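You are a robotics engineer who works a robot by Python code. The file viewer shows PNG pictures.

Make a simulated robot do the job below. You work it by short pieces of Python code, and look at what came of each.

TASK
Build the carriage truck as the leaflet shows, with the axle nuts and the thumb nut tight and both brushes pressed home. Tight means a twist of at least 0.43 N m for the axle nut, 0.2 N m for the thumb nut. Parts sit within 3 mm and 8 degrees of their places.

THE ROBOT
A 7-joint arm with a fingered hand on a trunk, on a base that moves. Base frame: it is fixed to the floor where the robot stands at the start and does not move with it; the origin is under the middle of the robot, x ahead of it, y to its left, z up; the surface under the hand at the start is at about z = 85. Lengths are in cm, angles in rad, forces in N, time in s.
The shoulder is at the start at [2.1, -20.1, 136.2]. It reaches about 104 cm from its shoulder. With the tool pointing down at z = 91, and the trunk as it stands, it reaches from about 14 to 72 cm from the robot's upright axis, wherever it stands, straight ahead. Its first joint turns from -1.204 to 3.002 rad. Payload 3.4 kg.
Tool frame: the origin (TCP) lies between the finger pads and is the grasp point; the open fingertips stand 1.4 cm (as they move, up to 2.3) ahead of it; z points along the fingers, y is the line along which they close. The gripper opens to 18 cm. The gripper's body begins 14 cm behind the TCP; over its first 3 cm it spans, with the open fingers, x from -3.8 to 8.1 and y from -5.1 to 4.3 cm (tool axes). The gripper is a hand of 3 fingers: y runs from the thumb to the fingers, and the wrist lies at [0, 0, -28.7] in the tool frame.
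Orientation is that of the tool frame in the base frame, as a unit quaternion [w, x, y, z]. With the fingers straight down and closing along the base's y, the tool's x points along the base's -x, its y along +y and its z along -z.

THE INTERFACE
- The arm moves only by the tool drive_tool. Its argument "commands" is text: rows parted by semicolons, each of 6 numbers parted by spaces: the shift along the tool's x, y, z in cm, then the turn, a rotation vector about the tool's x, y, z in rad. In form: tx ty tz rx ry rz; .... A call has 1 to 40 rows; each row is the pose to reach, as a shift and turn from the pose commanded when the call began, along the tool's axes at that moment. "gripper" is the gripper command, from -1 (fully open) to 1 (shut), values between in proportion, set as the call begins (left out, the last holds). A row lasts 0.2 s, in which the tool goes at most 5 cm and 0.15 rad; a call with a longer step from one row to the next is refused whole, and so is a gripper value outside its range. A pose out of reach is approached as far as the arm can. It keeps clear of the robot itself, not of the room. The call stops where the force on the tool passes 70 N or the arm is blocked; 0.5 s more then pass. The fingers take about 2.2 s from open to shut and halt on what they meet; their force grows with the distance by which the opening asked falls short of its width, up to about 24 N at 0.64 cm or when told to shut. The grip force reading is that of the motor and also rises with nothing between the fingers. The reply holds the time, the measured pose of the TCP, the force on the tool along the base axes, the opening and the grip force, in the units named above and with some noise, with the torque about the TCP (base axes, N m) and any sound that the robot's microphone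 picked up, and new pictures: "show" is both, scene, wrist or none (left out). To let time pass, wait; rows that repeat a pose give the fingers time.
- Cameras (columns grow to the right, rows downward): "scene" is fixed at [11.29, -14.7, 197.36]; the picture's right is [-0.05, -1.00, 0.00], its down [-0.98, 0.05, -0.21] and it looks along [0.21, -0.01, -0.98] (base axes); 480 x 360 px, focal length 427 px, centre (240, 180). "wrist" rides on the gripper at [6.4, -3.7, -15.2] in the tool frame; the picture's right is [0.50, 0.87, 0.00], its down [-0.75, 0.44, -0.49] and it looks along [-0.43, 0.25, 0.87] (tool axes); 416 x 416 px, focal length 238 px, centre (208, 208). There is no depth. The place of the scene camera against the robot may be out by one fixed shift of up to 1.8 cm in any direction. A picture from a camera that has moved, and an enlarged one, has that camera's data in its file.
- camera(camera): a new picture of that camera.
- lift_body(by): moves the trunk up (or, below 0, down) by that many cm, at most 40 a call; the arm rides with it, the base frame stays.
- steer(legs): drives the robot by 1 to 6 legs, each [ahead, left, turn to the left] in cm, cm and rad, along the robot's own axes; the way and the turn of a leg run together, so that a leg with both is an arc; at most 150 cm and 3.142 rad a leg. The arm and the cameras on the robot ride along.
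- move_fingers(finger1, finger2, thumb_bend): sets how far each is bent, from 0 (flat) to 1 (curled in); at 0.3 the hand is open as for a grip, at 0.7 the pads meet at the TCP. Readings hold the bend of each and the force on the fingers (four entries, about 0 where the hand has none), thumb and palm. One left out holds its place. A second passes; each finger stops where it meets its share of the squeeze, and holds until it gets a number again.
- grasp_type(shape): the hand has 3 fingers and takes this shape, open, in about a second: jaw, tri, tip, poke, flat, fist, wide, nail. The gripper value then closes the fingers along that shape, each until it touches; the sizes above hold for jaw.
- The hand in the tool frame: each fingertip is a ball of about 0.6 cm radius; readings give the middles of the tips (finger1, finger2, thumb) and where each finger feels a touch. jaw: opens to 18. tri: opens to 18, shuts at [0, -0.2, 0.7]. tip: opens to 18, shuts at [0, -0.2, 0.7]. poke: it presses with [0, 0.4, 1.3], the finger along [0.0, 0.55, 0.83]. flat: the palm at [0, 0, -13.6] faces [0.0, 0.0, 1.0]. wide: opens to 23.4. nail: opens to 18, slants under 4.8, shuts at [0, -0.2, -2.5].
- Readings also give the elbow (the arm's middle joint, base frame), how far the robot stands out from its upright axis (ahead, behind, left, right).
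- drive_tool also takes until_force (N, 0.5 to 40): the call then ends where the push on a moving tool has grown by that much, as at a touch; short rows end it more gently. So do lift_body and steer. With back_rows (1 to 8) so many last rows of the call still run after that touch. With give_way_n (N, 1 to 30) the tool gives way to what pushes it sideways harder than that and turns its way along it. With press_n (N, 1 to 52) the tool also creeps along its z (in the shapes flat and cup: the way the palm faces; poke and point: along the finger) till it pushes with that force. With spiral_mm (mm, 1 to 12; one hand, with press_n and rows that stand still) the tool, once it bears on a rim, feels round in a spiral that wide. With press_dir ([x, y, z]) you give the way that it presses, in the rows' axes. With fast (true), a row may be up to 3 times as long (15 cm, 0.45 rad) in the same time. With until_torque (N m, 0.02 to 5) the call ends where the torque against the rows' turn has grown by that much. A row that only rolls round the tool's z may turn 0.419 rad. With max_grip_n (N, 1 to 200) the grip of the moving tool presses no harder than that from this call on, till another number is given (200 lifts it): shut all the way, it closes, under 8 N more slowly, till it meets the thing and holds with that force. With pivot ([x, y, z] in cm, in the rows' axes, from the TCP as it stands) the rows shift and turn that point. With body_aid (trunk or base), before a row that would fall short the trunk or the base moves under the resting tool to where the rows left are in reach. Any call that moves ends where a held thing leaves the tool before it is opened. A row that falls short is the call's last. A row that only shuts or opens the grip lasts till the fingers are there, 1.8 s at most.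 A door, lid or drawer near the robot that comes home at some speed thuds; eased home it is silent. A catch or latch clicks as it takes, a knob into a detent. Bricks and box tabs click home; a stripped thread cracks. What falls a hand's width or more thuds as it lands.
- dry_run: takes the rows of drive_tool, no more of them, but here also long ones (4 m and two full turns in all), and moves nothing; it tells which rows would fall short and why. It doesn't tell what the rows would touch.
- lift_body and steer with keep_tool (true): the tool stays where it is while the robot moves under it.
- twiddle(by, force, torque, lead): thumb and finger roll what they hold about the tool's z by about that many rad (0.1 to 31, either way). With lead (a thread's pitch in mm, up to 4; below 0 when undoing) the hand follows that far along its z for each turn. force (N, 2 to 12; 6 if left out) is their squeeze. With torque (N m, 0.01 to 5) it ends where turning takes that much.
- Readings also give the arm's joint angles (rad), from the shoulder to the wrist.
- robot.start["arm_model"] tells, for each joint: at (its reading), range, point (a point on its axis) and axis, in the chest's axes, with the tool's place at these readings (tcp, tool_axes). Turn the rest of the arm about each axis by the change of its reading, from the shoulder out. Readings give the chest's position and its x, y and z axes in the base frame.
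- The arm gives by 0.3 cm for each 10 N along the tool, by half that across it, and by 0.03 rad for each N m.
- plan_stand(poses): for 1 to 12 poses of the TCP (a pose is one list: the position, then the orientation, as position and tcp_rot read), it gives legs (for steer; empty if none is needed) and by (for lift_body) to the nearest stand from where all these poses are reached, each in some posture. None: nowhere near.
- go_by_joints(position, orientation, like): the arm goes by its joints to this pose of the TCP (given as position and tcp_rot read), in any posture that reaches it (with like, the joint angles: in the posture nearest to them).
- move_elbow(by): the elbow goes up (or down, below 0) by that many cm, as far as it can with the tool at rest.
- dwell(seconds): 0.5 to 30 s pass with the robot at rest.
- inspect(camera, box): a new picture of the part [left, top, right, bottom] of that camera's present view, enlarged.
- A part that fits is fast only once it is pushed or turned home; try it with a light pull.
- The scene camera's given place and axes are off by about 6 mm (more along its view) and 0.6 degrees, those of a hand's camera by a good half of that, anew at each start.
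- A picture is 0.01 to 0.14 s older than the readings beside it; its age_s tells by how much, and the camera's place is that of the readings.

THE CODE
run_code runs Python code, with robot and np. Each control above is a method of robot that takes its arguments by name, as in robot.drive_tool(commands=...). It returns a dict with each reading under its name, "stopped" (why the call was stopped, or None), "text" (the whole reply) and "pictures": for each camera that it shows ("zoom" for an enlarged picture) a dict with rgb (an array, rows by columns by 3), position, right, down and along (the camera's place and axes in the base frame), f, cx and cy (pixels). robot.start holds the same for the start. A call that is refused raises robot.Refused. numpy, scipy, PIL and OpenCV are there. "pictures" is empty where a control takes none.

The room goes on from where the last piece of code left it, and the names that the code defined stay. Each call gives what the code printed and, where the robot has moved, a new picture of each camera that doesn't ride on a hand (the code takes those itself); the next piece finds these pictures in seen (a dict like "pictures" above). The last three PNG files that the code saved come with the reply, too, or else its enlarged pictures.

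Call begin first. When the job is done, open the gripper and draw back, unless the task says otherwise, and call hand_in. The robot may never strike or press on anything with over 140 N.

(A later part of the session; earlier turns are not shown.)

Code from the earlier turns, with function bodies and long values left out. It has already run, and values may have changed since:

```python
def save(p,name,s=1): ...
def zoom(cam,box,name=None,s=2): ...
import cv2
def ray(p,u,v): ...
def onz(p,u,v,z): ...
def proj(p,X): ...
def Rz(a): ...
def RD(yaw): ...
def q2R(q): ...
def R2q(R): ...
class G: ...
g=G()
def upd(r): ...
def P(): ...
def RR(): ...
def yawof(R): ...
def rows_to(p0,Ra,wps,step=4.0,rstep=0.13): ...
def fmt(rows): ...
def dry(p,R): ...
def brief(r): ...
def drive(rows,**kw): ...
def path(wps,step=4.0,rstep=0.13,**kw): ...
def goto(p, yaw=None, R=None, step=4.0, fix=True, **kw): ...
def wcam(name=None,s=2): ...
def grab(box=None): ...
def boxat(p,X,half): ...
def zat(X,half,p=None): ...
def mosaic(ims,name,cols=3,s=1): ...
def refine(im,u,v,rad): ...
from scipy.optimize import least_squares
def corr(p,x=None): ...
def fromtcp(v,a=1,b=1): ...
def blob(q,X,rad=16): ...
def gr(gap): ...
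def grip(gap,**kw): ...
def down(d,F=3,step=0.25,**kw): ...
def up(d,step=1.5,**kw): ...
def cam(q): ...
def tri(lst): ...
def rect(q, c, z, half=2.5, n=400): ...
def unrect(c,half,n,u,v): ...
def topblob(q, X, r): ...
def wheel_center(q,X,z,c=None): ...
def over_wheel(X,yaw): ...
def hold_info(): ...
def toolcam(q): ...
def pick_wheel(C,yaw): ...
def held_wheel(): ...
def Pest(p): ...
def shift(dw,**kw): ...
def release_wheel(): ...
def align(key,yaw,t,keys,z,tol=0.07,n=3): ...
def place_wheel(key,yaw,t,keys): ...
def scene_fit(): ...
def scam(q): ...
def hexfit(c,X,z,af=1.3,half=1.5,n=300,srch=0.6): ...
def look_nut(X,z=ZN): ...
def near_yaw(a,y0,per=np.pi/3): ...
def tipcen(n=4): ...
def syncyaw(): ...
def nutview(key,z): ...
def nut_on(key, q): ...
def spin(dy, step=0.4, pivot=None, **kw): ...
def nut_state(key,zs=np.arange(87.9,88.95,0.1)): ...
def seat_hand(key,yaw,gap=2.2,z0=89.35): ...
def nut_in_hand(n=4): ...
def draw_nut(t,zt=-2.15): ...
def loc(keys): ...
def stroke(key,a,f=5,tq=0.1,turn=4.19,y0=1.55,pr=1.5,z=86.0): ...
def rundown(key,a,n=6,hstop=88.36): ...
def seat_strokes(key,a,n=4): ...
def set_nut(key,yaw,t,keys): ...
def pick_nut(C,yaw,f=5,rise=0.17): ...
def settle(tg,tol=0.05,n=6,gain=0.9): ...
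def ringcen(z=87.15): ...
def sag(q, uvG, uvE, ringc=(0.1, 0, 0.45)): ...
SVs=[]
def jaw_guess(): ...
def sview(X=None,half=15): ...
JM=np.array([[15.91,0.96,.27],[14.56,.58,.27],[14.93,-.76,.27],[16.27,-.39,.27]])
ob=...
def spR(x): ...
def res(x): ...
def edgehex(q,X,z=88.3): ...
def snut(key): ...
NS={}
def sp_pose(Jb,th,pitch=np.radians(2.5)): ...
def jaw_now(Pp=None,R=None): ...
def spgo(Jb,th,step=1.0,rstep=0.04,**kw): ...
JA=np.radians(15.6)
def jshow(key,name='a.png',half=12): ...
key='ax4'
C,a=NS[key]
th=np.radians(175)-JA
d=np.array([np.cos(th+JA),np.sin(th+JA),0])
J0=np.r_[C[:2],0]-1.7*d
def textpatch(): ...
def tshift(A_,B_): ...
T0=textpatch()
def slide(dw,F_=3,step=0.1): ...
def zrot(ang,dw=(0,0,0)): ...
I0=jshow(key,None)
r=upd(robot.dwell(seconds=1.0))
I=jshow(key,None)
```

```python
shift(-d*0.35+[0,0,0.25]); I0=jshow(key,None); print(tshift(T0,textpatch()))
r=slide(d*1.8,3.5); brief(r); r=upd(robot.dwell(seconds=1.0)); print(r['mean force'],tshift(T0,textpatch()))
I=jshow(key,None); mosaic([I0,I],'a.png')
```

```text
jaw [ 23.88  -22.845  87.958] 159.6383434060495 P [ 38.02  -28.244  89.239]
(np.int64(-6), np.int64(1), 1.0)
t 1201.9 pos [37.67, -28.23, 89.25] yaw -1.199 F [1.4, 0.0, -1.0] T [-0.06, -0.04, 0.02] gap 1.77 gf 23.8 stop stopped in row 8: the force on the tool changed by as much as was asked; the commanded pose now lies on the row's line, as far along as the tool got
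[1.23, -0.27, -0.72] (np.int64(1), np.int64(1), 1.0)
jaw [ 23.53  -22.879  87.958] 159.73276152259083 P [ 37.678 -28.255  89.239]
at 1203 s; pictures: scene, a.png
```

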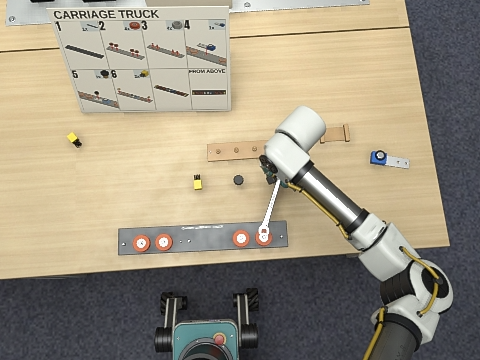

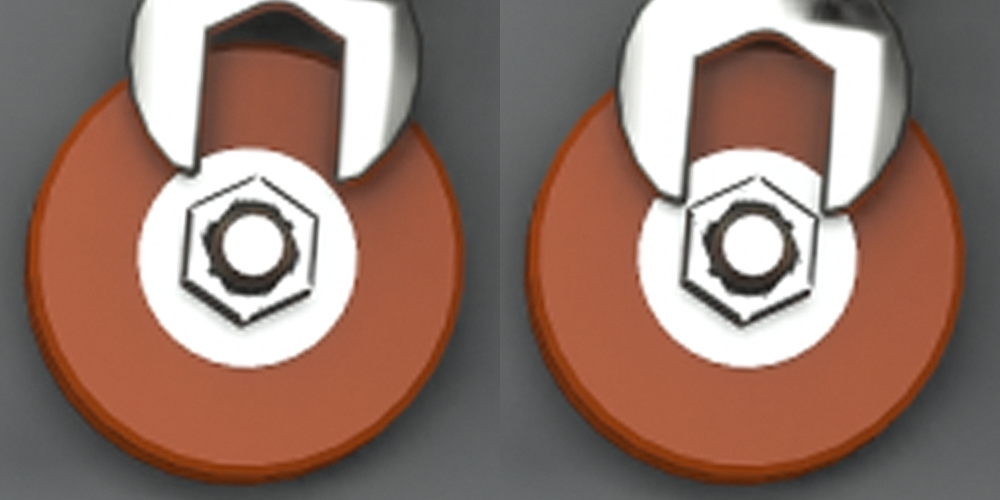

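```python
shift(-d*0.5)
q=zoom('wrist',[183,160,233,210]); tc=toolcam(q); ims=[cv2.resize(q['rgb'],None,fx=1.5,fy=1.5,interpolation=cv2.INTER_CUBIC)]
for roll in (-8,0,8):
    x=g.sp.copy(); x[2]=np.radians(roll); I=ims[0].copy()
    for rad,zz,col in ((1.02,.45,(255,0,0)),(.735,.45,(255,0,0)),(.735,-.45,(0,255,0))):
        pp=np.array([proj(tc,x[3:]+spR(x)@[rad*np.cos(k),rad*np.sin(k),zz]) for k in np.arange(12)*np.pi/6])*1.5; cv2.polylines(I,[pp.round().astype(np.int32)],True,col,1)
    ims.append(I)
mosaic(ims,'a.png',2)
```

```text
at 1204 s; pictures: scene, a.png
```

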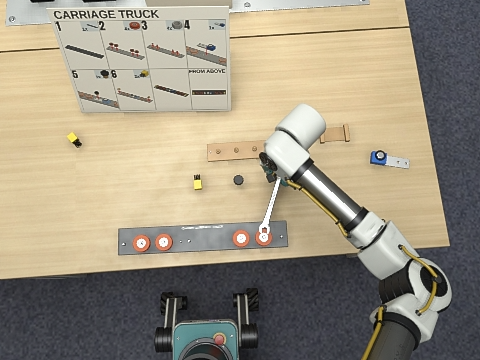

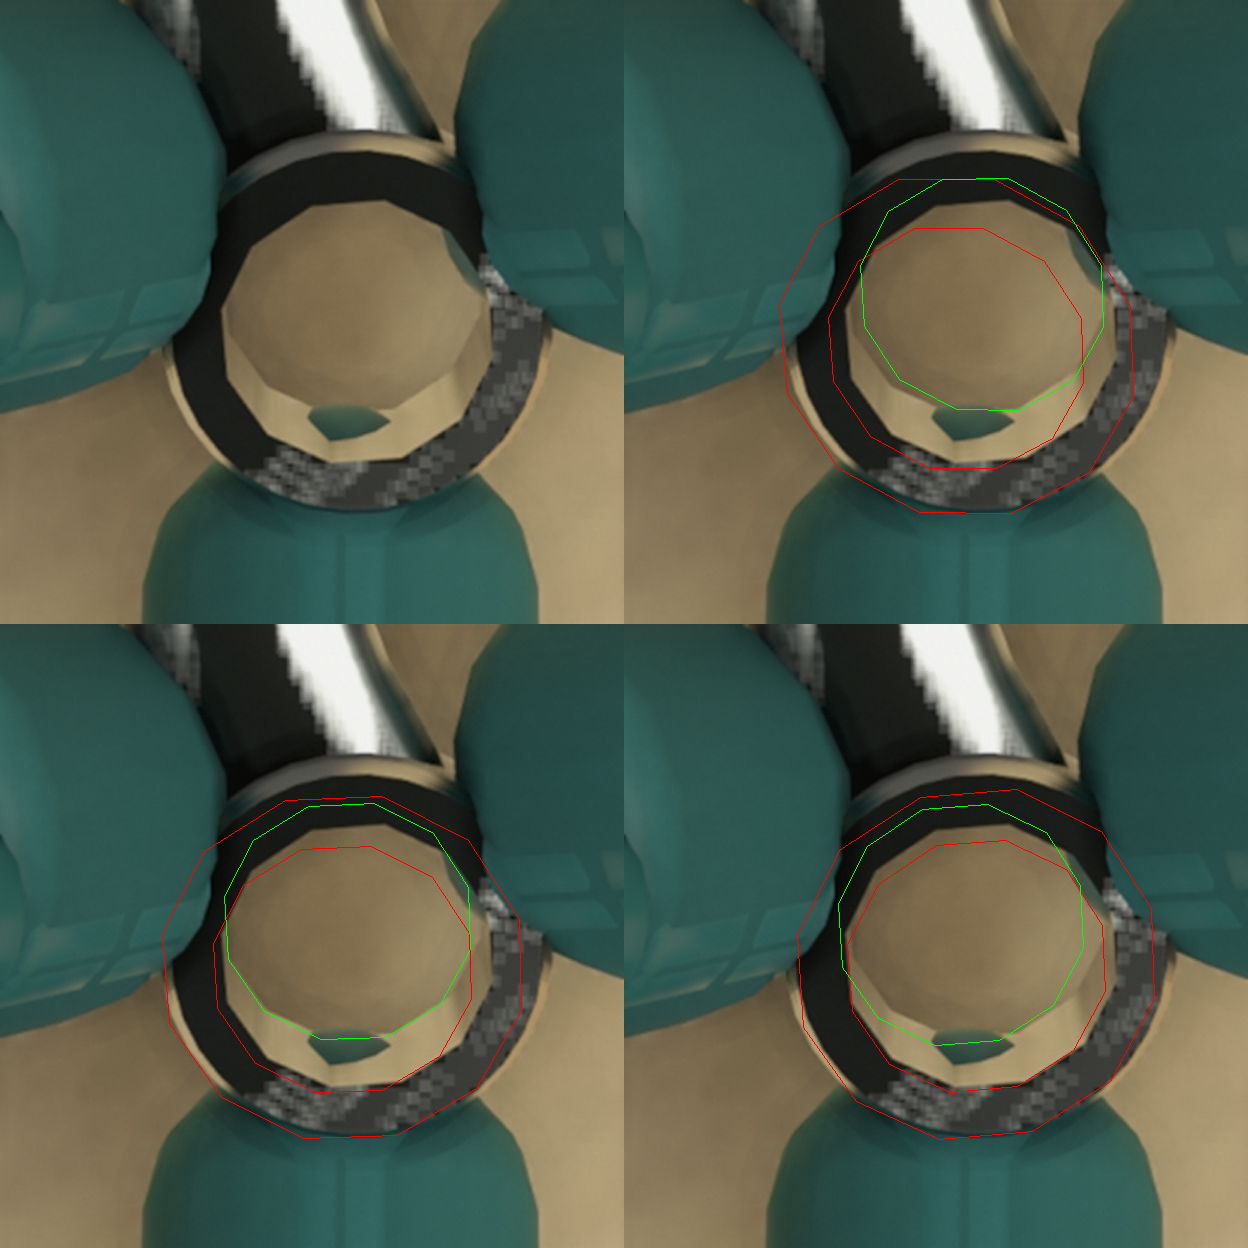

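```python
g.sp[2]=np.radians(6)
g.sp[3:]+=RR().T@np.array([-0.08,-0.04,0])
J0=np.r_[C[:2],0]-1.9*d
spgo(J0+[0,0,88.4],th,step=0.3,rstep=0.02); spgo(J0+[0,0,87.85],th,step=0.3)
I0=jshow(key); print(tshift(T0,textpatch()))
```

```text
jaw [ 23.737 -22.961  87.848] 159.33376367985835 P [ 37.913 -28.448  89.073]
(np.int64(-5), np.int64(0), 0.97)
at 1208 s; pictures: scene, a.png
```

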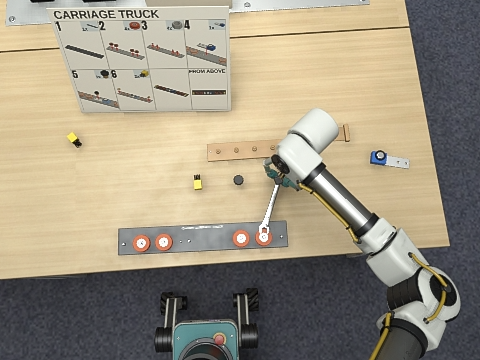

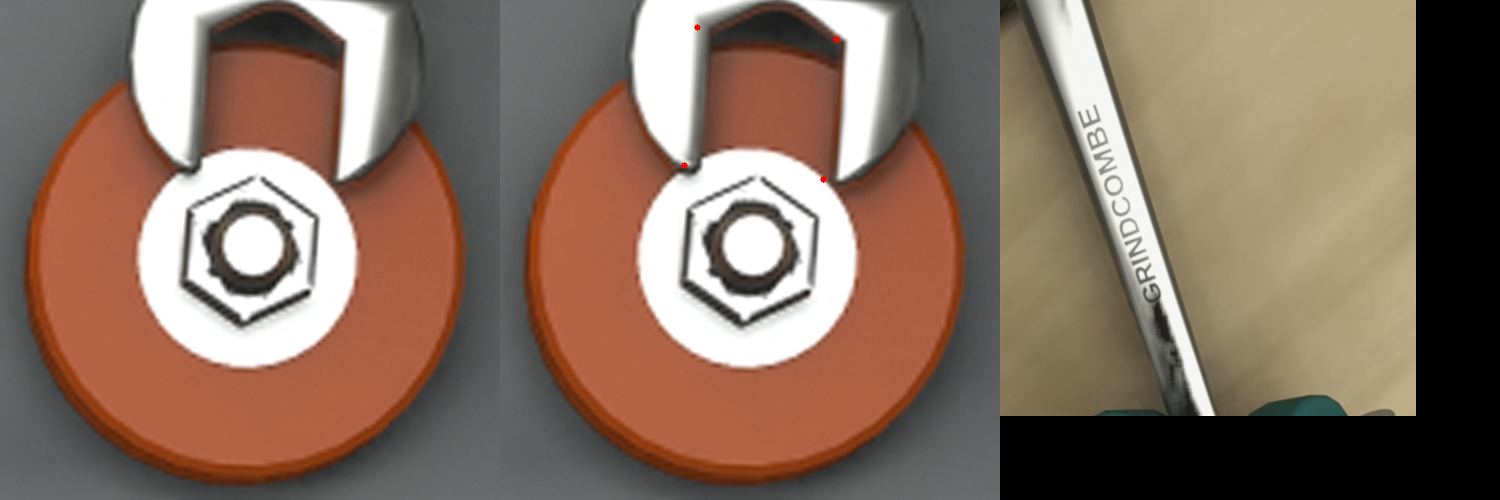

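```python
g.sp[3:]+=RR().T@np.array([-0.02,-0.11,0])
shift([0,0.1,0]); I0=jshow(key,None)
r=slide(d*1.85,3.5); brief(r); r=upd(robot.dwell(seconds=1.0)); print(r['mean force'],tshift(T0,textpatch()))
I=jshow(key,None); mosaic([I0,I],'a.png')
```

```text
jaw [ 23.682 -22.921  87.838] 159.33376367985835 P [ 37.878 -28.298  89.063]
t 1213.4 pos [36.29, -28.17, 89.09] yaw -1.196 F [3.3, -1.3, -0.7] T [-0.02, -0.04, 0.01] gap 1.72 gf 24.0 stop None
[3.24, -1.13, -0.35] (np.int64(-1), np.int64(3), 0.97)
jaw [ 22.073 -22.777  87.83 ] 159.23620859067043 P [ 36.258 -28.177  89.084]
at 1215 s; pictures: scene, a.png
```

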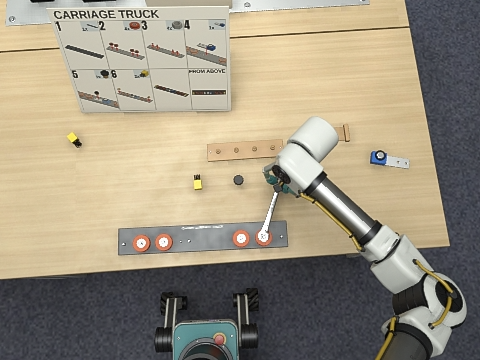

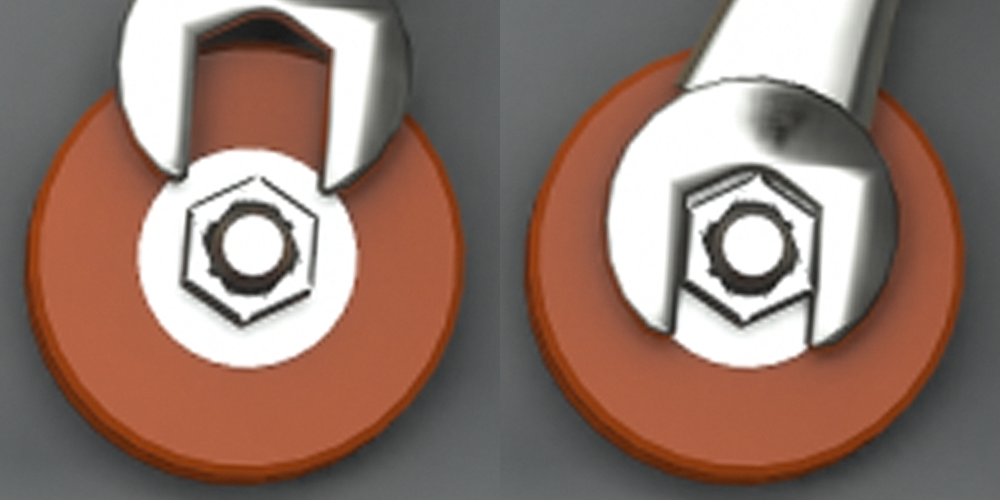

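```python
def twist(C,n=3,sec=0.7):
    Fs=[];Ts=[]
    for i in range(n):
        r=upd(robot.dwell(seconds=sec)); Fs.append(r['mean force']); Ts.append(r['wrist_torque'])
    Fm=np.mean(Fs,0);Tm=np.mean(Ts,0); rr=(P()-C)/100
    M=rr[0]*Fm[1]-rr[1]*Fm[0]+Tm[2]; rad=(Fm[:2]@rr[:2])/np.linalg.norm(rr[:2])
    return M,rad,Fm,Tm
def swing(C,ang,n=2,radial=0):
    # rigid turn of the hand about the upright through C, plus a radial shift (outward +)
    p0=P();R_=RR();rows=[]; u=np.r_[(p0-C)[:2],0]; u/=np.linalg.norm(u)
    for i in range(1,n+1):
        a_=ang*i/n; dp=Rz(a_)@(p0-C+u*radial*i/n)-(p0-C); rows.append(np.r_[R_.T@dp,R_.T@np.array([0,0,a_])])
    return drive(rows,until_force=8)
shift(-d*0.12); print(twist(C))
tot=0
for i in range(6):
    r=swing(C,-np.radians(2)); tot+=2; M,rad,Fm,Tm=twist(C,2); print(tot,'M %.3f rad %.2f'%(M,rad),Fm,Tm,tshift(T0,textpatch()),r['stopped'])
    if M>0.45: break
I=jshow(key)
```

```text
(np.float64(-0.017565874024526192), np.float64(2.0645809325921873), array([ 1.86 , -0.923, -0.363]), array([-0.01 , -0.06 ,  0.017]))
2 M 0.009 rad 2.14 [ 2.05 -0.63 -0.41] [-0.03  -0.045 -0.02 ] (np.int64(-4), np.int64(3), 0.96) None
4 M 0.126 rad 1.55 [ 1.75   0.125 -0.595] [-0.065 -0.03   0.   ] (np.int64(-4), np.int64(2), 0.98) None
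6 M 0.157 rad 2.27 [ 2.49  -0.1   -0.245] [-0.035 -0.05   0.   ] (np.int64(-4), np.int64(6), 0.98) None
8 M 0.230 rad 1.93 [ 2.475  0.515 -0.365] [-0.045 -0.025 -0.02 ] (np.int64(-1), np.int64(4), 0.99) None
10 M 0.294 rad 2.90 [ 3.54   0.335 -0.085] [-0.04  -0.035 -0.02 ] (np.int64(-2), np.int64(6), 0.98) None
12 M 0.424 rad 0.98 [ 2.45   2.055 -0.415] [-0.035 -0.045 -0.04 ] (np.int64(1), np.int64(6), 0.98) None
jaw [ 22.097 -22.74   87.76 ] 147.35101745586104 P [ 34.866 -30.946  89.007]
at 1233 s; pictures: scene, a.png
```

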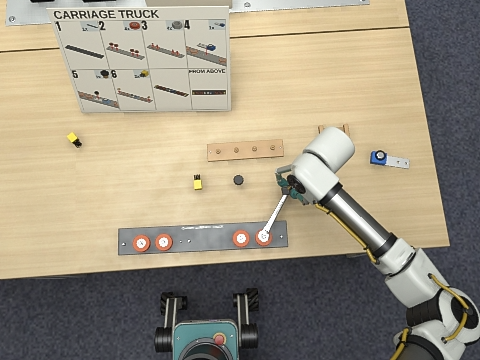

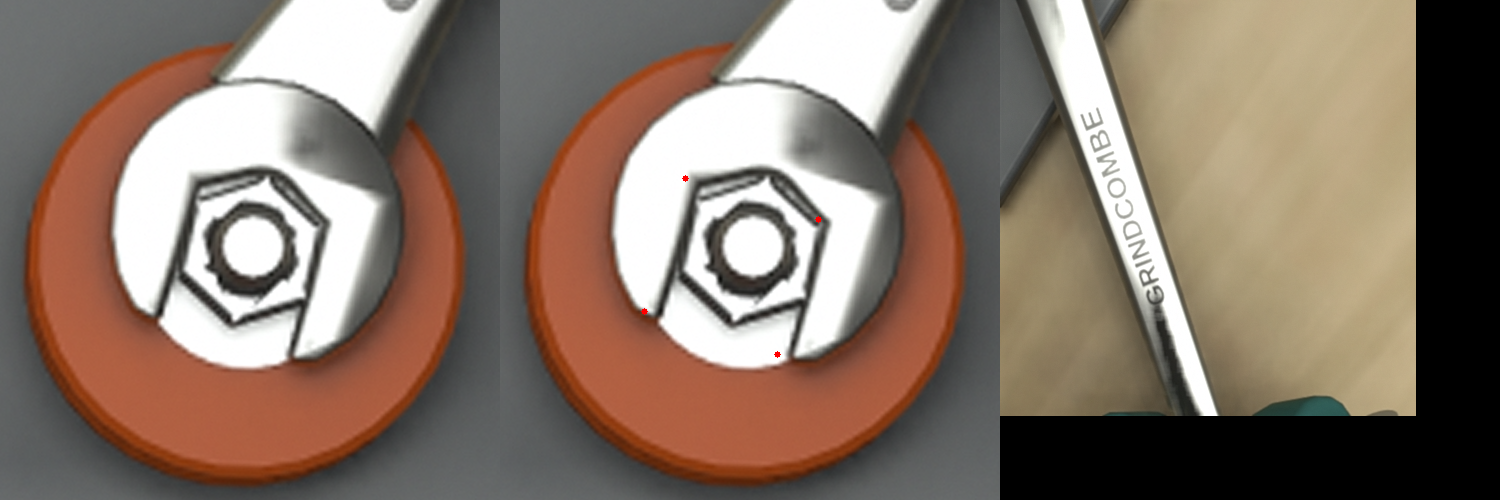

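```python
for i in range(5):
    r=swing(C,-np.radians(1.5)); tot+=1.5; M,rad,Fm,Tm=twist(C,3); print(tot,'M %.3f rad %.2f'%(M,rad),Fm,Tm,tshift(T0,textpatch()),r['stopped'])
    if M>0.58: break
I=jshow(key); hold_info(); print(r['text'][-200:])
```

```text
13.5 M 0.420 rad 1.21 [ 2.61  1.73 -0.3 ] [-0.05 -0.03 -0.02] (np.int64(-3), np.int64(6), 0.98) None
15.0 M 0.451 rad 2.37 [ 3.78  1.28 -0.47] [-0.053 -0.043 -0.04 ] (np.int64(-3), np.int64(8), 0.98) None
16.5 M 0.521 rad 0.47 [ 2.59   2.71  -0.217] [-0.04 -0.03 -0.05] (np.int64(-1), np.int64(5), 0.98) None
18.0 M 0.555 rad 0.90 [ 3.123  2.56  -0.283] [-0.033 -0.017 -0.047] (np.int64(-5), np.int64(7), 0.97) None
19.5 M 0.603 rad 1.31 [ 3.56   2.3   -0.367] [-0.013 -0.02  -0.013] (np.int64(-8), np.int64(9), 0.97) None
jaw [ 22.196 -22.613  87.741] 139.91472139206527 P [ 33.793 -32.408  88.965]
gap 1.75 gf 24.0 ff [29.0, 17.4, 0.0, 0.0, 23.5, 0.1] tips [[1.31, 0.79, 0.68], [-0.71, 0.7, 0.64], [0.04, -1.1, 0.57]] touch [[1.08, 0.73, 0.71], [-0.5, 0.57, 0.61], [0.16, -0.94, 0.6]]
bot x, y, heading: [-17.34, -3.37, 0.0]
stands out: [56.4, 28.3, 26.6, 58.4]
chest position: [-16.94, -3.92, 138.4]
chest axes: [[1.0, -0.0041, -0.0045], [0.0041, 1.0, 0.0043], [0.0044, -0.0043, 1.0]]
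at 1249 s; pictures: scene, a.png
```

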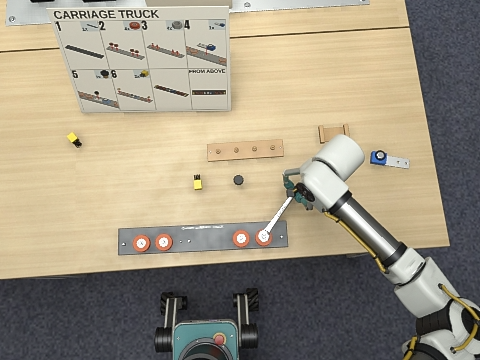

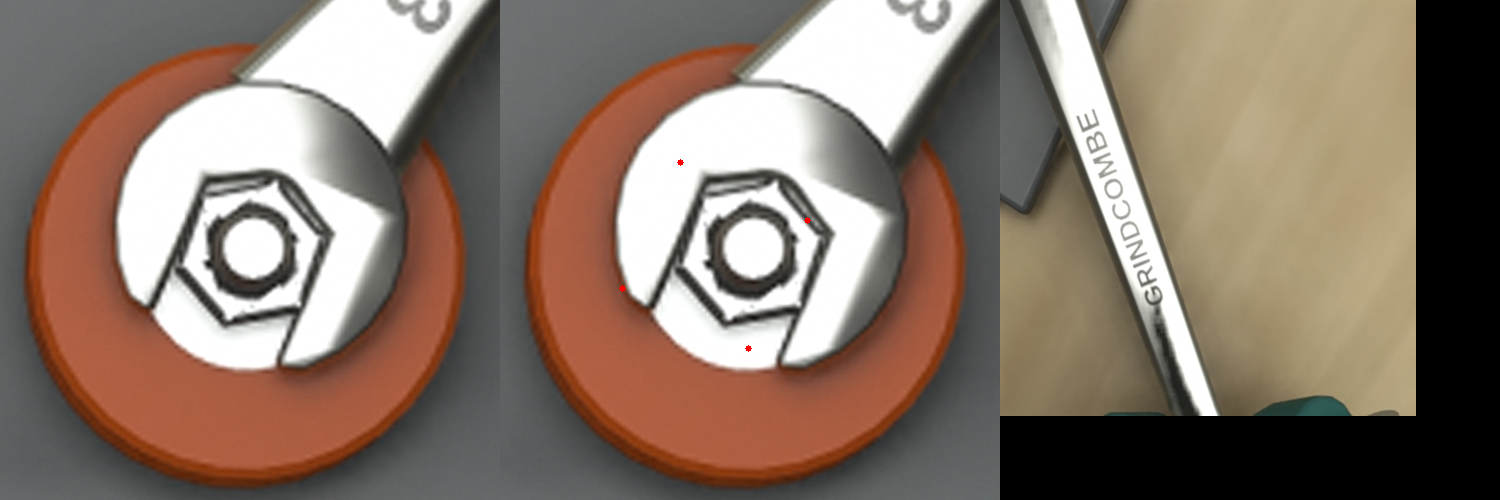

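```python
def unload(C):
    for i in range(6):
        r=swing(C,np.radians(1.5),radial=0.03); M,rad,Fm,Tm=twist(C,1); print('back M %.3f rad %.2f'%(M,rad))
        if M<0.1: break
    Jb,th_=jaw_now(); dd=np.array([np.cos(th_+JA),np.sin(th_+JA),0])
    r=slide(-dd*2.0,4,0.15); brief(r)
    if not r['stopped']: slide([0,0,2.5],6,0.5)
    return r
r=unload(C)
C_,a_,J=snut('ax4'); print(C_,np.degrees(a_)); hold_info(); print(tshift(T0,textpatch()))
qs=sview(jaw_now()[0],12); c=scam(qs); I=qs['rgb'].copy()
for m in JM:
    u=proj(c,qs['P']+qs['R']@(g.sp[3:]+spR(g.sp)@m)+[0,0,0.2]); cv2.circle(I,(int(u[0]),int(u[1])),2,(255,0,0),-1)
mosaic([J,I,zoom('wrist',[183,160,233,210])],'a.png')
```

```text
back M 0.123 rad 0.11
back M -0.010 rad 1.07
t 1256.3 pos [36.13, -32.67, 89.01] yaw -1.478 F [-0.3, 0.1, -0.6] T [-0.06, -0.01, -0.01] gap 1.71 gf 17.2 stop None
[ 21.915 -22.815  88.3  ] 11.0
gap 1.7 gf 24.0 ff [25.4, 15.2, 0.1, 0.0, 23.5, 0.0] tips [[1.35, 0.72, 0.67], [-0.77, 0.66, 0.47], [-0.03, -1.29, 0.57]] touch [[1.15, 0.42, 0.73], [-0.49, 0.49, 0.64], [0.11, -0.96, 0.57]]
(np.int64(-10), np.int64(13), 0.83)
at 1258 s; pictures: scene, a.png
```

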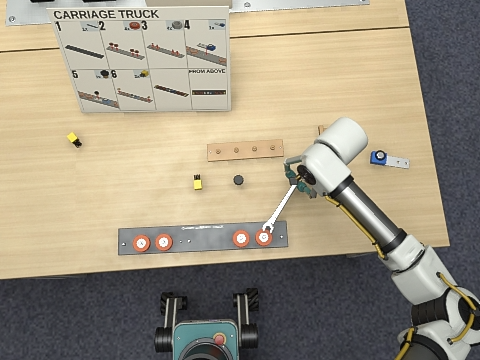

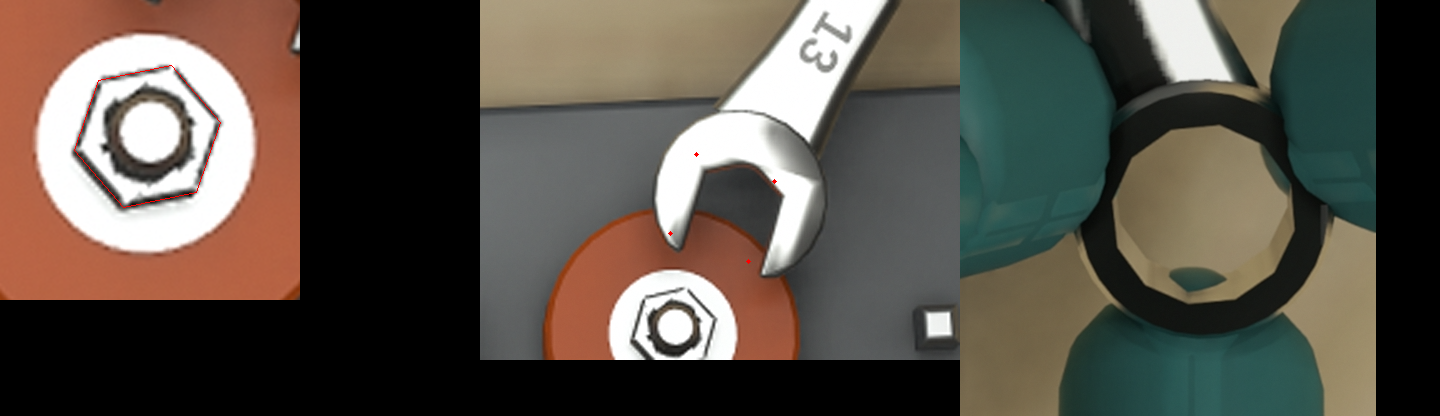

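```python
def ringpts(q):
    # top inner 12-gon of the ring: dark top face against the bright hole
    I=cv2.GaussianBlur(q['rgb'].astype(np.float32),(0,0),1.5); return I
def fit_sp(qs,juv,qw,top,bot,text=None):
    tc=toolcam(qw); A12=np.arange(12)*np.pi/6
    def res(x):
        out=[]
        for m,u in zip(JM,juv): out+=list((proj(scam(qs),qs['P']+qs['R']@(x[3:6]+spR(x)@m)+[0,0,0.2])-u)/2)
        for pts_,zz in ((top,.45),(bot,-.45)):
            pp=np.array([proj(tc,x[3:6]+spR(x)@[.735*np.cos(k),.735*np.sin(k),zz]) for k in A12])
            for u in pts_: j=np.argmin(np.linalg.norm(pp-u,axis=1)); out+=list((pp[j]-u-x[6:8])/2)
        return np.r_[out,(x[5]-0.62)/0.1,x[6:8]/8]
    s=least_squares(res,np.r_[g.sp,0,0]); print(np.degrees(s.x[:3]),s.x[3:],np.sqrt(np.mean(s.fun**2))); return s.x[:6]
qw=zoom('wrist',[183,160,233,210])
top=np.array([(1178,128),(1222,125),(1263,143),(1291,183),(1295,228),(1278,268),(1240,297),(1192,303),(1150,288),(1121,251),(1112,205)])-[960,0]
bot=np.array([(1285,203),(1263,243),(1225,266),(1180,268),(1143,252)])-[960,0]
print(np.degrees(g.sp[:3]),g.sp[3:])
x=fit_sp(qs,np.array([(283,272),(303,196),(223,170),(203,247)]),qw,top,bot)
q_old=q; 
top0=np.array([(315,204),(385,200),(446,230),(487,290),(491,360),(462,420),(403,458),(333,462),(268,436),(227,378),(222,310),(252,247)])/1.5; bot0=np.array([(478,315),(447,371),(391,408),(323,408),(264,381)])/1.5
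x0_=fit_sp(SVs[2],ob[1][1],qw,top0,bot0)
```

```text
[-48.256   7.291   6.   ] [ 0.004 -0.036  0.614]
[-50.827   8.177   7.398] [ 0.412  0.126  0.324  8.235 -0.168] 1.2054924294494407
[-48.861   8.413   4.35 ] [ 0.294  0.172  0.338 11.395  6.98 ] 0.9950708915383307
at 1258 s; pictures: 1742_zoom.png
```

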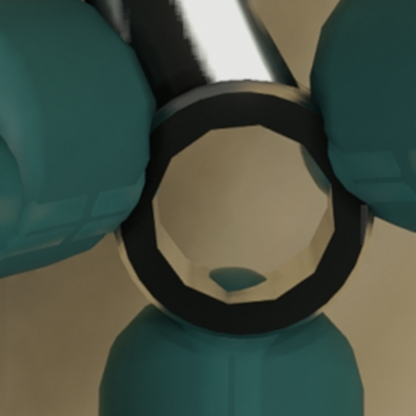

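```python
g.sp=x.copy(); g.sp[2]=np.radians(8)
def approach(key,cdeg):
    C,a=NS[key]; ax=a+np.pi/6; ax+=np.pi/3*np.round((np.radians(cdeg)-ax)/(np.pi/3)); th=ax-JA; d=np.array([np.cos(ax),np.sin(ax),0]); J0=np.r_[C[:2],0]-2.0*d
    Jb,t0=jaw_now(); spgo([Jb[0],Jb[1],91.5],t0); 
    t0=t0%(2*np.pi); n=int(np.ceil(abs(th-t0)/0.7)+1)
    for i in range(1,n+1): r=spgo(np.r_[(Jb+(J0-Jb)*i/n)[:2],91.5],t0+(th-t0)*i/n,step=1.5,rstep=0.05)
    spgo(J0+[0,0,89.0],th); r=spgo(J0+[0,0,88.6],th); brief(r); hold_info(); print(g.last['joint angles'])
    return C,th,d,J0
NS['ax3']=snut('ax3')[:2]; print(NS['ax3']); key='ax3'
C,th,d,J0=approach(key,252); I=jshow(key)
```

```text
(array([ 21.875, -17.025,  88.3  ]), np.float64(0.7330382858376184))
t 1270.8 pos [31.46, -2.8, 89.49] yaw 0.109 F [0.5, 0.0, -0.6] T [0.04, -0.01, -0.01] gap 1.77 gf 24.1 stop None
gap 1.77 gf 24.1 ff [28.0, 15.8, 0.0, 0.0, 27.1, 0.1] tips [[1.25, 0.76, 0.8], [-0.88, 0.65, 0.73], [0.0, -1.21, 0.65]] touch [[1.12, 0.62, 0.71], [-0.53, 0.67, 0.61], [0.16, -0.96, 0.65]]
[0.951, 0.319, -1.295, 1.672, 1.148, -1.733, -0.424]
jaw [ 22.588 -15.229  88.544] -123.6994309387256 P [31.419 -2.738 89.443]
at 1271 s; pictures: scene, a.png
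```

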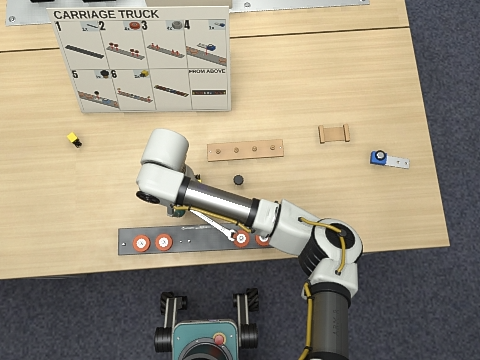

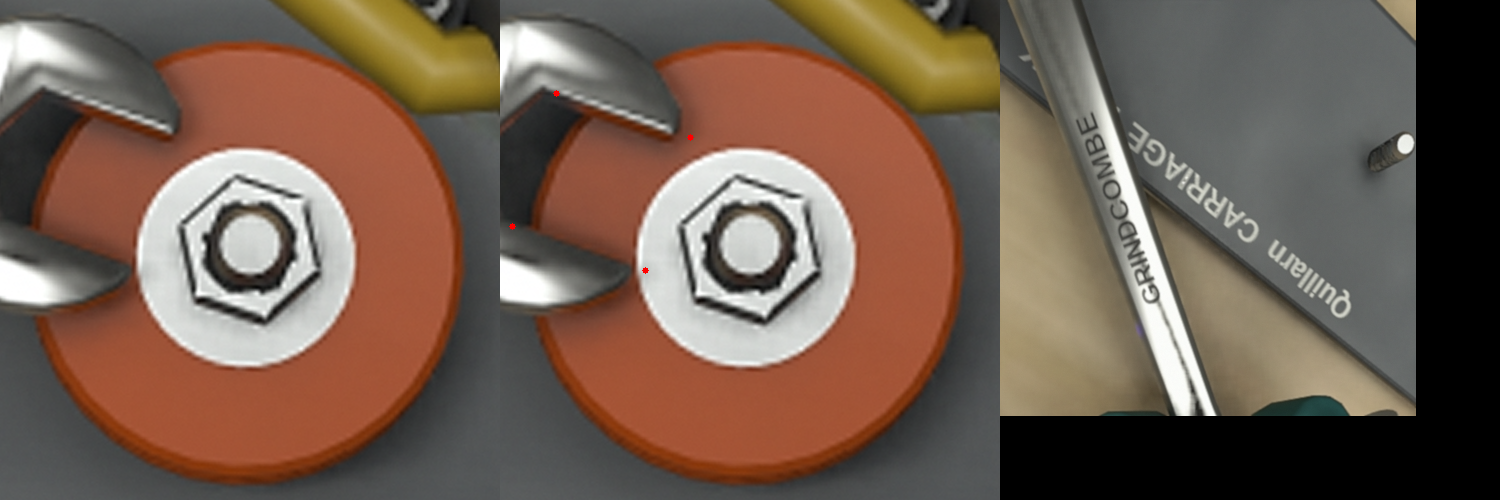

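```python
def lower_jaw(J0,th):
    T=textpatch(); zc=None
    for z in (88.3,88.1,87.9,87.7,87.5):
        r=spgo(J0+[0,0,z],th,step=0.3); upd(robot.dwell(seconds=0.5)); s_=tshift(T,textpatch()); print(z,jaw_now()[0],s_)
        if s_[1]<=-2: break
    return T
J0=np.r_[C[:2],0]-1.65*d
T1=lower_jaw(J0,th); I=jshow(key)
```

```text
88.3 [ 22.409 -15.321  88.271] (np.int64(2), np.int64(-2), 0.95)
jaw [ 22.373 -15.284  88.294] -123.6994309387256 P [31.204 -2.793 89.193]
at 1273 s; pictures: scene, a.png
```

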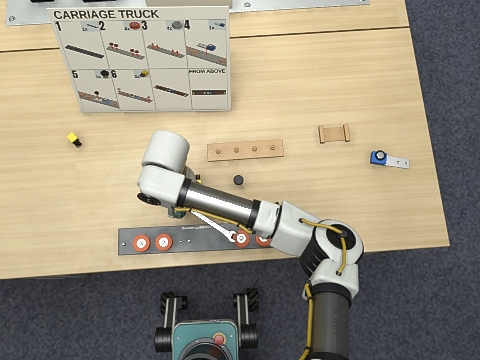

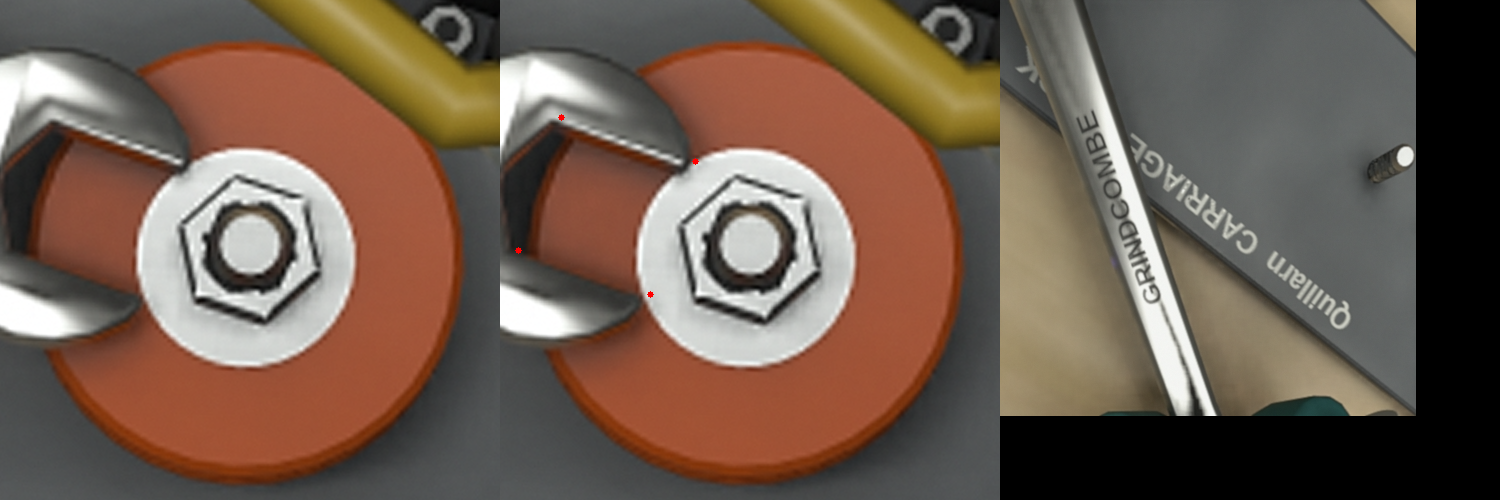

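```python
T2=textpatch()
r=shift([0,0,-0.25]); upd(robot.dwell(seconds=0.5)); print(jaw_now()[0],tshift(T2,textpatch()),tshift(T1,textpatch()))
I=jshow(key)
```

```text
[ 22.368 -15.341  88.01 ] (np.int64(-6), np.int64(-1), 0.99) (np.int64(-4), np.int64(-4), 0.94)
jaw [ 22.305 -15.315  88.09 ] -123.7032026147336 P [31.138 -2.824 88.97 ]
at 1275 s; pictures: scene, a.png
```

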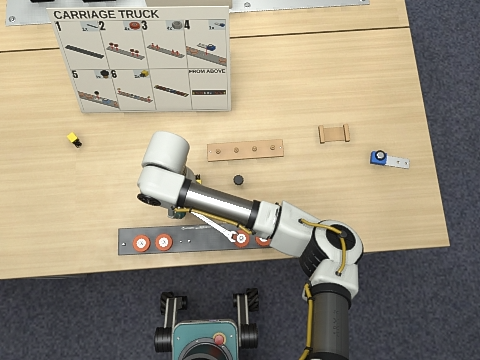

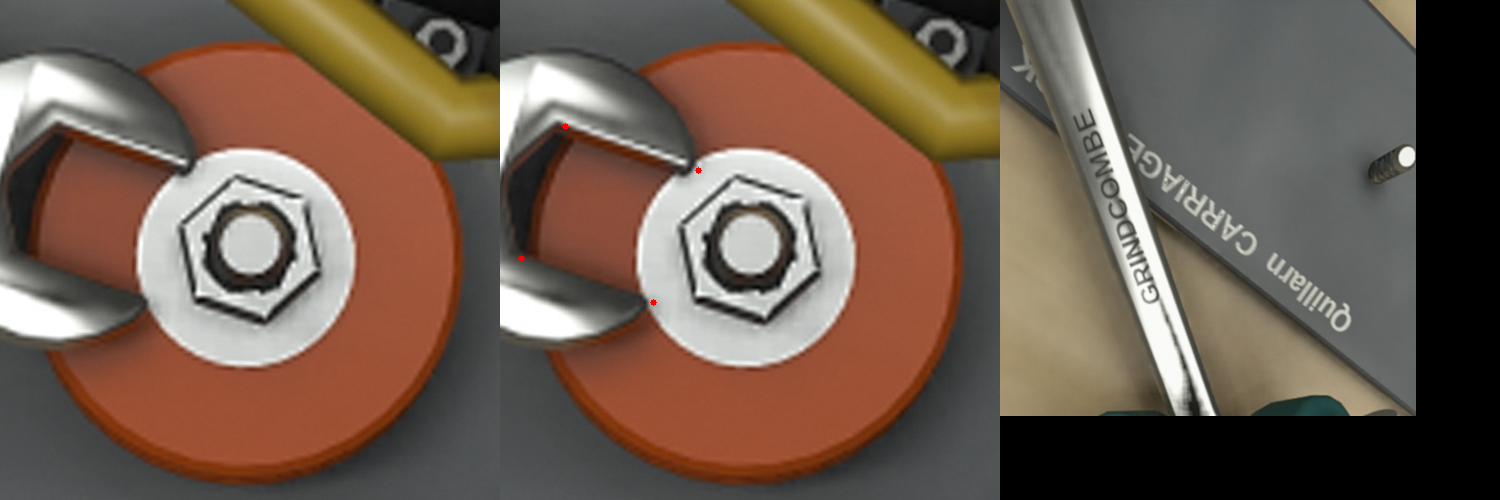

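```python
nrm=np.array([-d[1],d[0],0]); print(nrm)
shift(nrm*0.12+[0,0,0.15]); I0=jshow(key,None)
r=slide(d*1.95,3.5); brief(r); r=upd(robot.dwell(seconds=1.0)); print(r['mean force'])
I=jshow(key,None); mosaic([I0,I],'a.png')
```

```text
[ 0.951 -0.309  0.   ]
jaw [ 22.313 -15.349  88.154] -123.70826109645303 P [31.144 -2.861 89.096]
t 1278.5 pos [31.2, -3.09, 89.13] yaw 0.110 F [1.2, 1.3, -0.7] T [0.03, 0.01, -0.01] gap 1.75 gf 24.4 stop stopped in row 7: the force on the tool changed by as much as was asked; the commanded pose now lies on the row's line, as far along as the tool got
[0.84, 1.13, -0.48]
jaw [ 22.343 -15.644  88.154] -123.70826109645303 P [31.174 -3.156 89.096]
at 1280 s; pictures: scene, a.png
```

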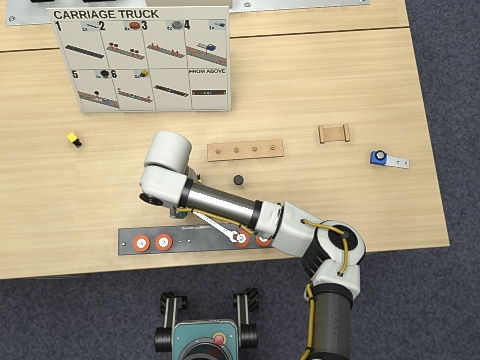

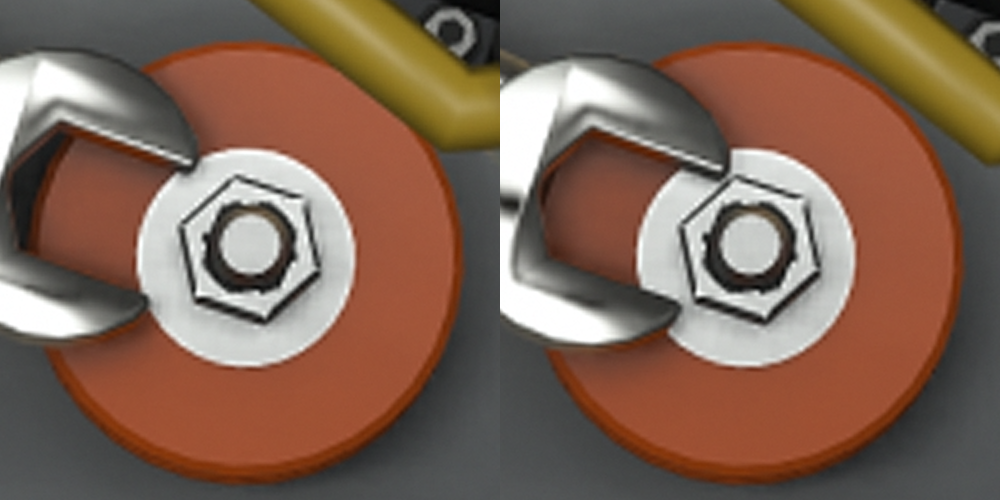

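```python
Jb,t_=jaw_now(); g.sp[2]=np.radians(5.5)
spgo(Jb-d*0.2+nrm*0.1,th,step=0.3,rstep=0.02); I0=jshow(key,None)
r=slide(d*1.85,3.5); brief(r); r=upd(robot.dwell(seconds=1.0)); print(r['mean force'])
I=jshow(key,None); mosaic([I0,I,zoom('wrist',[183,160,233,210])],'a.png')
```

```text
jaw [ 22.418 -15.552  88.027] -123.64393235098355 P [31.228 -3.051 88.994]
t 1286.6 pos [30.81, -4.62, 89.16] yaw 0.106 F [0.9, 1.4, -0.7] T [0.01, -0.04, 0.0] gap 1.79 gf 24.5 stop stopped in row 19: the force on the tool changed by as much as was asked; the commanded pose now lies on the row's line, as far along as the tool got
[0.76, 1.26, -0.44]
jaw [ 21.943 -17.077  88.242] -123.64393235098355 P [30.753 -4.576 89.209]
at 1288 s; pictures: scene, a.png
```

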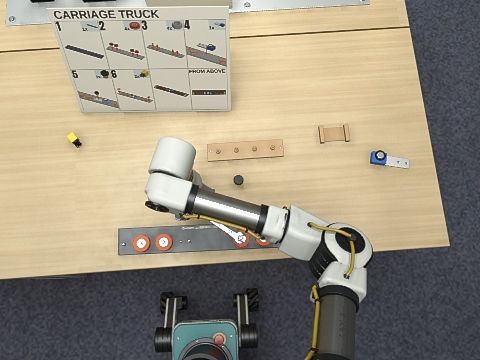

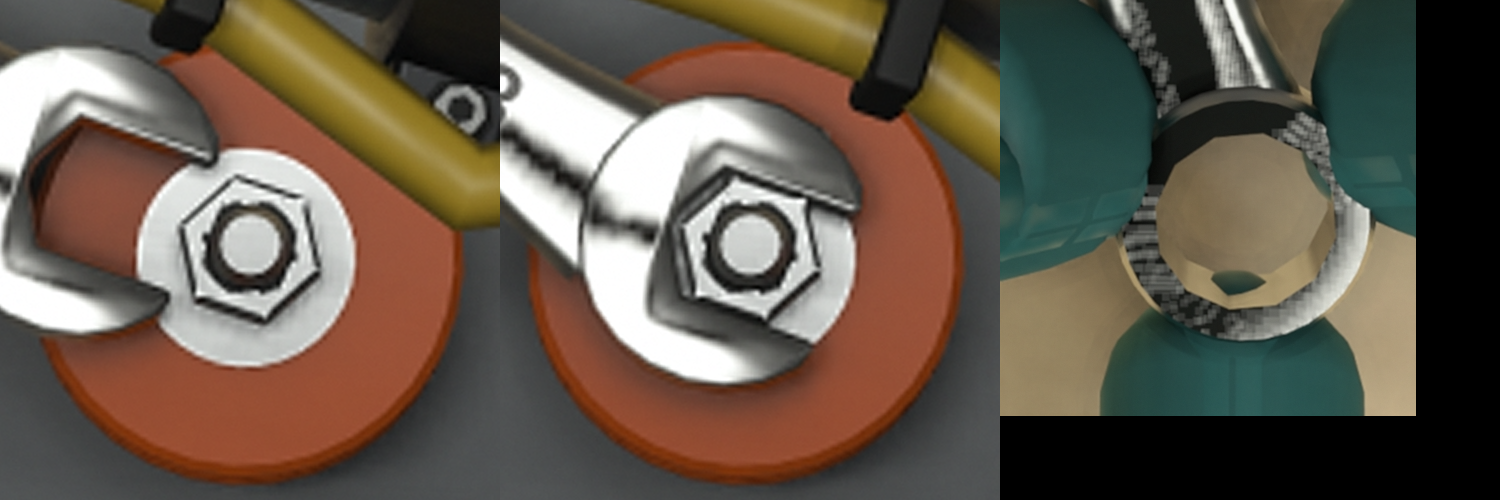

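```python
def tighten(C,goal=0.58,maxdeg=30):
    tot=0;M=0
    while tot<maxdeg:
        st=3 if M<0.3 else 1.5
        _,rad,_,_=twist(C,1) if tot==0 else (0,rad,0,0)
        r=swing(C,-np.radians(st),radial=float(np.clip((rad-1.5)*0.03,-0.05,0.05))); tot+=st
        M,rad,Fm,Tm=twist(C,1 if M<0.35 else 3); print(tot,'M %.3f rad %.2f'%(M,rad),Fm,Tm,r['stopped'],g.last['finger forces'])
        if r['stopped'] or (M>goal and twist(C,3)[0]>goal-0.03): break
    return M
shift([0,0,-0.15])
M=tighten(C); I=jshow(key)
```

```text
3 M 0.058 rad 0.73 [-0.16  1.05 -0.32] [ 0.03 -0.05 -0.06] None [28.4, 14.9, 0.0, 0.0, 26.4, 0.0]
6 M 0.149 rad 0.83 [-0.37  1.43 -0.63] [ 0.   -0.05 -0.04] None [29.1, 15.6, 0.1, 0.0, 26.2, 0.0]
9 M 0.261 rad 1.36 [-0.36  2.26 -0.37] [ 0.05 -0.06 -0.02] None [29.2, 16.0, 0.0, 0.0, 25.5, 0.0]
12 M 0.313 rad 3.06 [ 0.76  3.67 -0.17] [ 0.04 -0.05 -0.02] None [29.5, 16.2, 0.0, 0.0, 24.9, 0.0]
13.5 M 0.378 rad 2.14 [-0.01  3.26 -0.21] [ 0.07 -0.02  0.  ] None [29.5, 15.8, 0.1, 0.0, 25.2, 0.1]
15.0 M 0.372 rad 1.20 [-0.823  2.853 -0.597] [ 0.04  -0.01  -0.043] None [29.4, 15.7, 0.0, 0.0, 25.4, 0.0]
16.5 M 0.512 rad 0.87 [-1.567  3.41  -0.533] [ 0.023 -0.043 -0.047] None [29.4, 15.5, 0.1, 0.0, 24.7, 0.0]
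18.0 M 0.556 rad 2.01 [-0.69   4.307 -0.453] [ 0.047 -0.043 -0.037] None [29.8, 16.3, 0.0, 0.0, 24.0, 0.0]
19.5 M 0.649 rad 1.18 [-1.643  4.34  -0.393] [ 0.04  -0.023 -0.04 ] None [29.9, 15.6, 0.1, 0.0, 24.0, 0.0]
jaw [ 21.908 -17.018  87.971] -142.84633095535173 P [34.338 -8.109 88.953]
at 1314 s; pictures: scene, a.png
```

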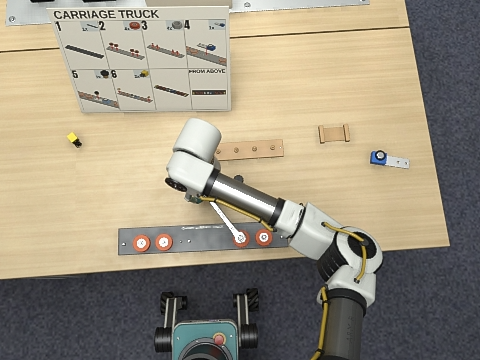

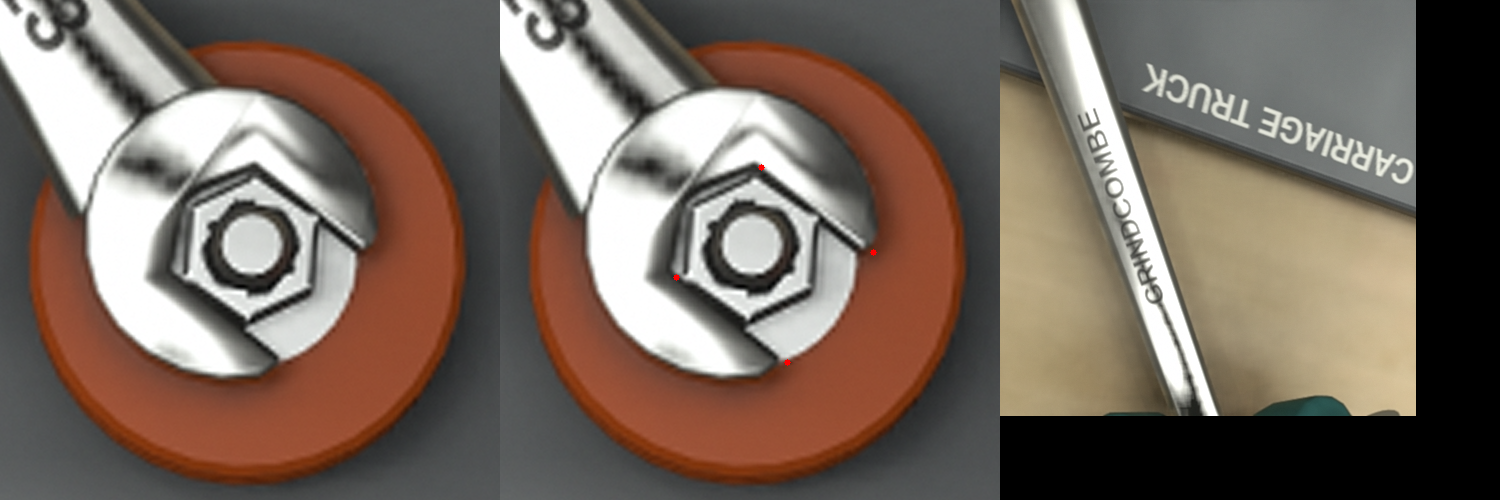

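```python
r=unload(C)
g.sp[1]+=np.radians(1.8)
key='ax2'; 
C_,a_,J3=snut('ax3'); print('ax3',C_,np.degrees(a_))
C_,a_,J2=snut('ax2'); print('ax2',C_,np.degrees(a_)); NS['ax2']=(C_,a_); mosaic([J3,J2],'b.png')
C,th,d,J0=approach(key,238); I=jshow(key)
```

```text
back M 0.068 rad 1.85
t 1316.8 pos [34.24, -7.81, 88.73] yaw -0.204 F [0.4, 1.1, -0.4] T [0.01, -0.01, -0.07] gap 1.77 gf 23.6 stop stopped in row 5: the force on the tool changed by as much as was asked; the commanded pose now lies on the row's line, as far along as the tool got
ax3 [ 21.875 -17.045  88.3  ] 25.0
ax2 [21.725  2.945 88.3  ] 27.0
t 1325.8 pos [34.56, 14.35, 89.29] yaw -0.164 F [0.2, -1.3, 0.5] T [0.0, -0.02, 0.01] gap 1.7 gf 24.1 stop None
gap 1.7 gf 24.1 ff [27.4, 15.4, 0.0, 0.0, 26.7, 0.1] tips [[1.37, 0.77, 0.72], [-0.92, 0.63, 0.65], [0.07, -1.13, 0.61]] touch [[1.05, 0.5, 0.76], [-0.57, 0.54, 0.53], [0.1, -1.0, 0.59]]
[1.042, -0.145, -1.346, 1.134, 1.108, -1.67, -0.197]
jaw [22.715  4.658 88.488] -138.848923823142 P [34.5   14.421 89.436]
at 1326 s; pictures: scene, b.png, a.png
```

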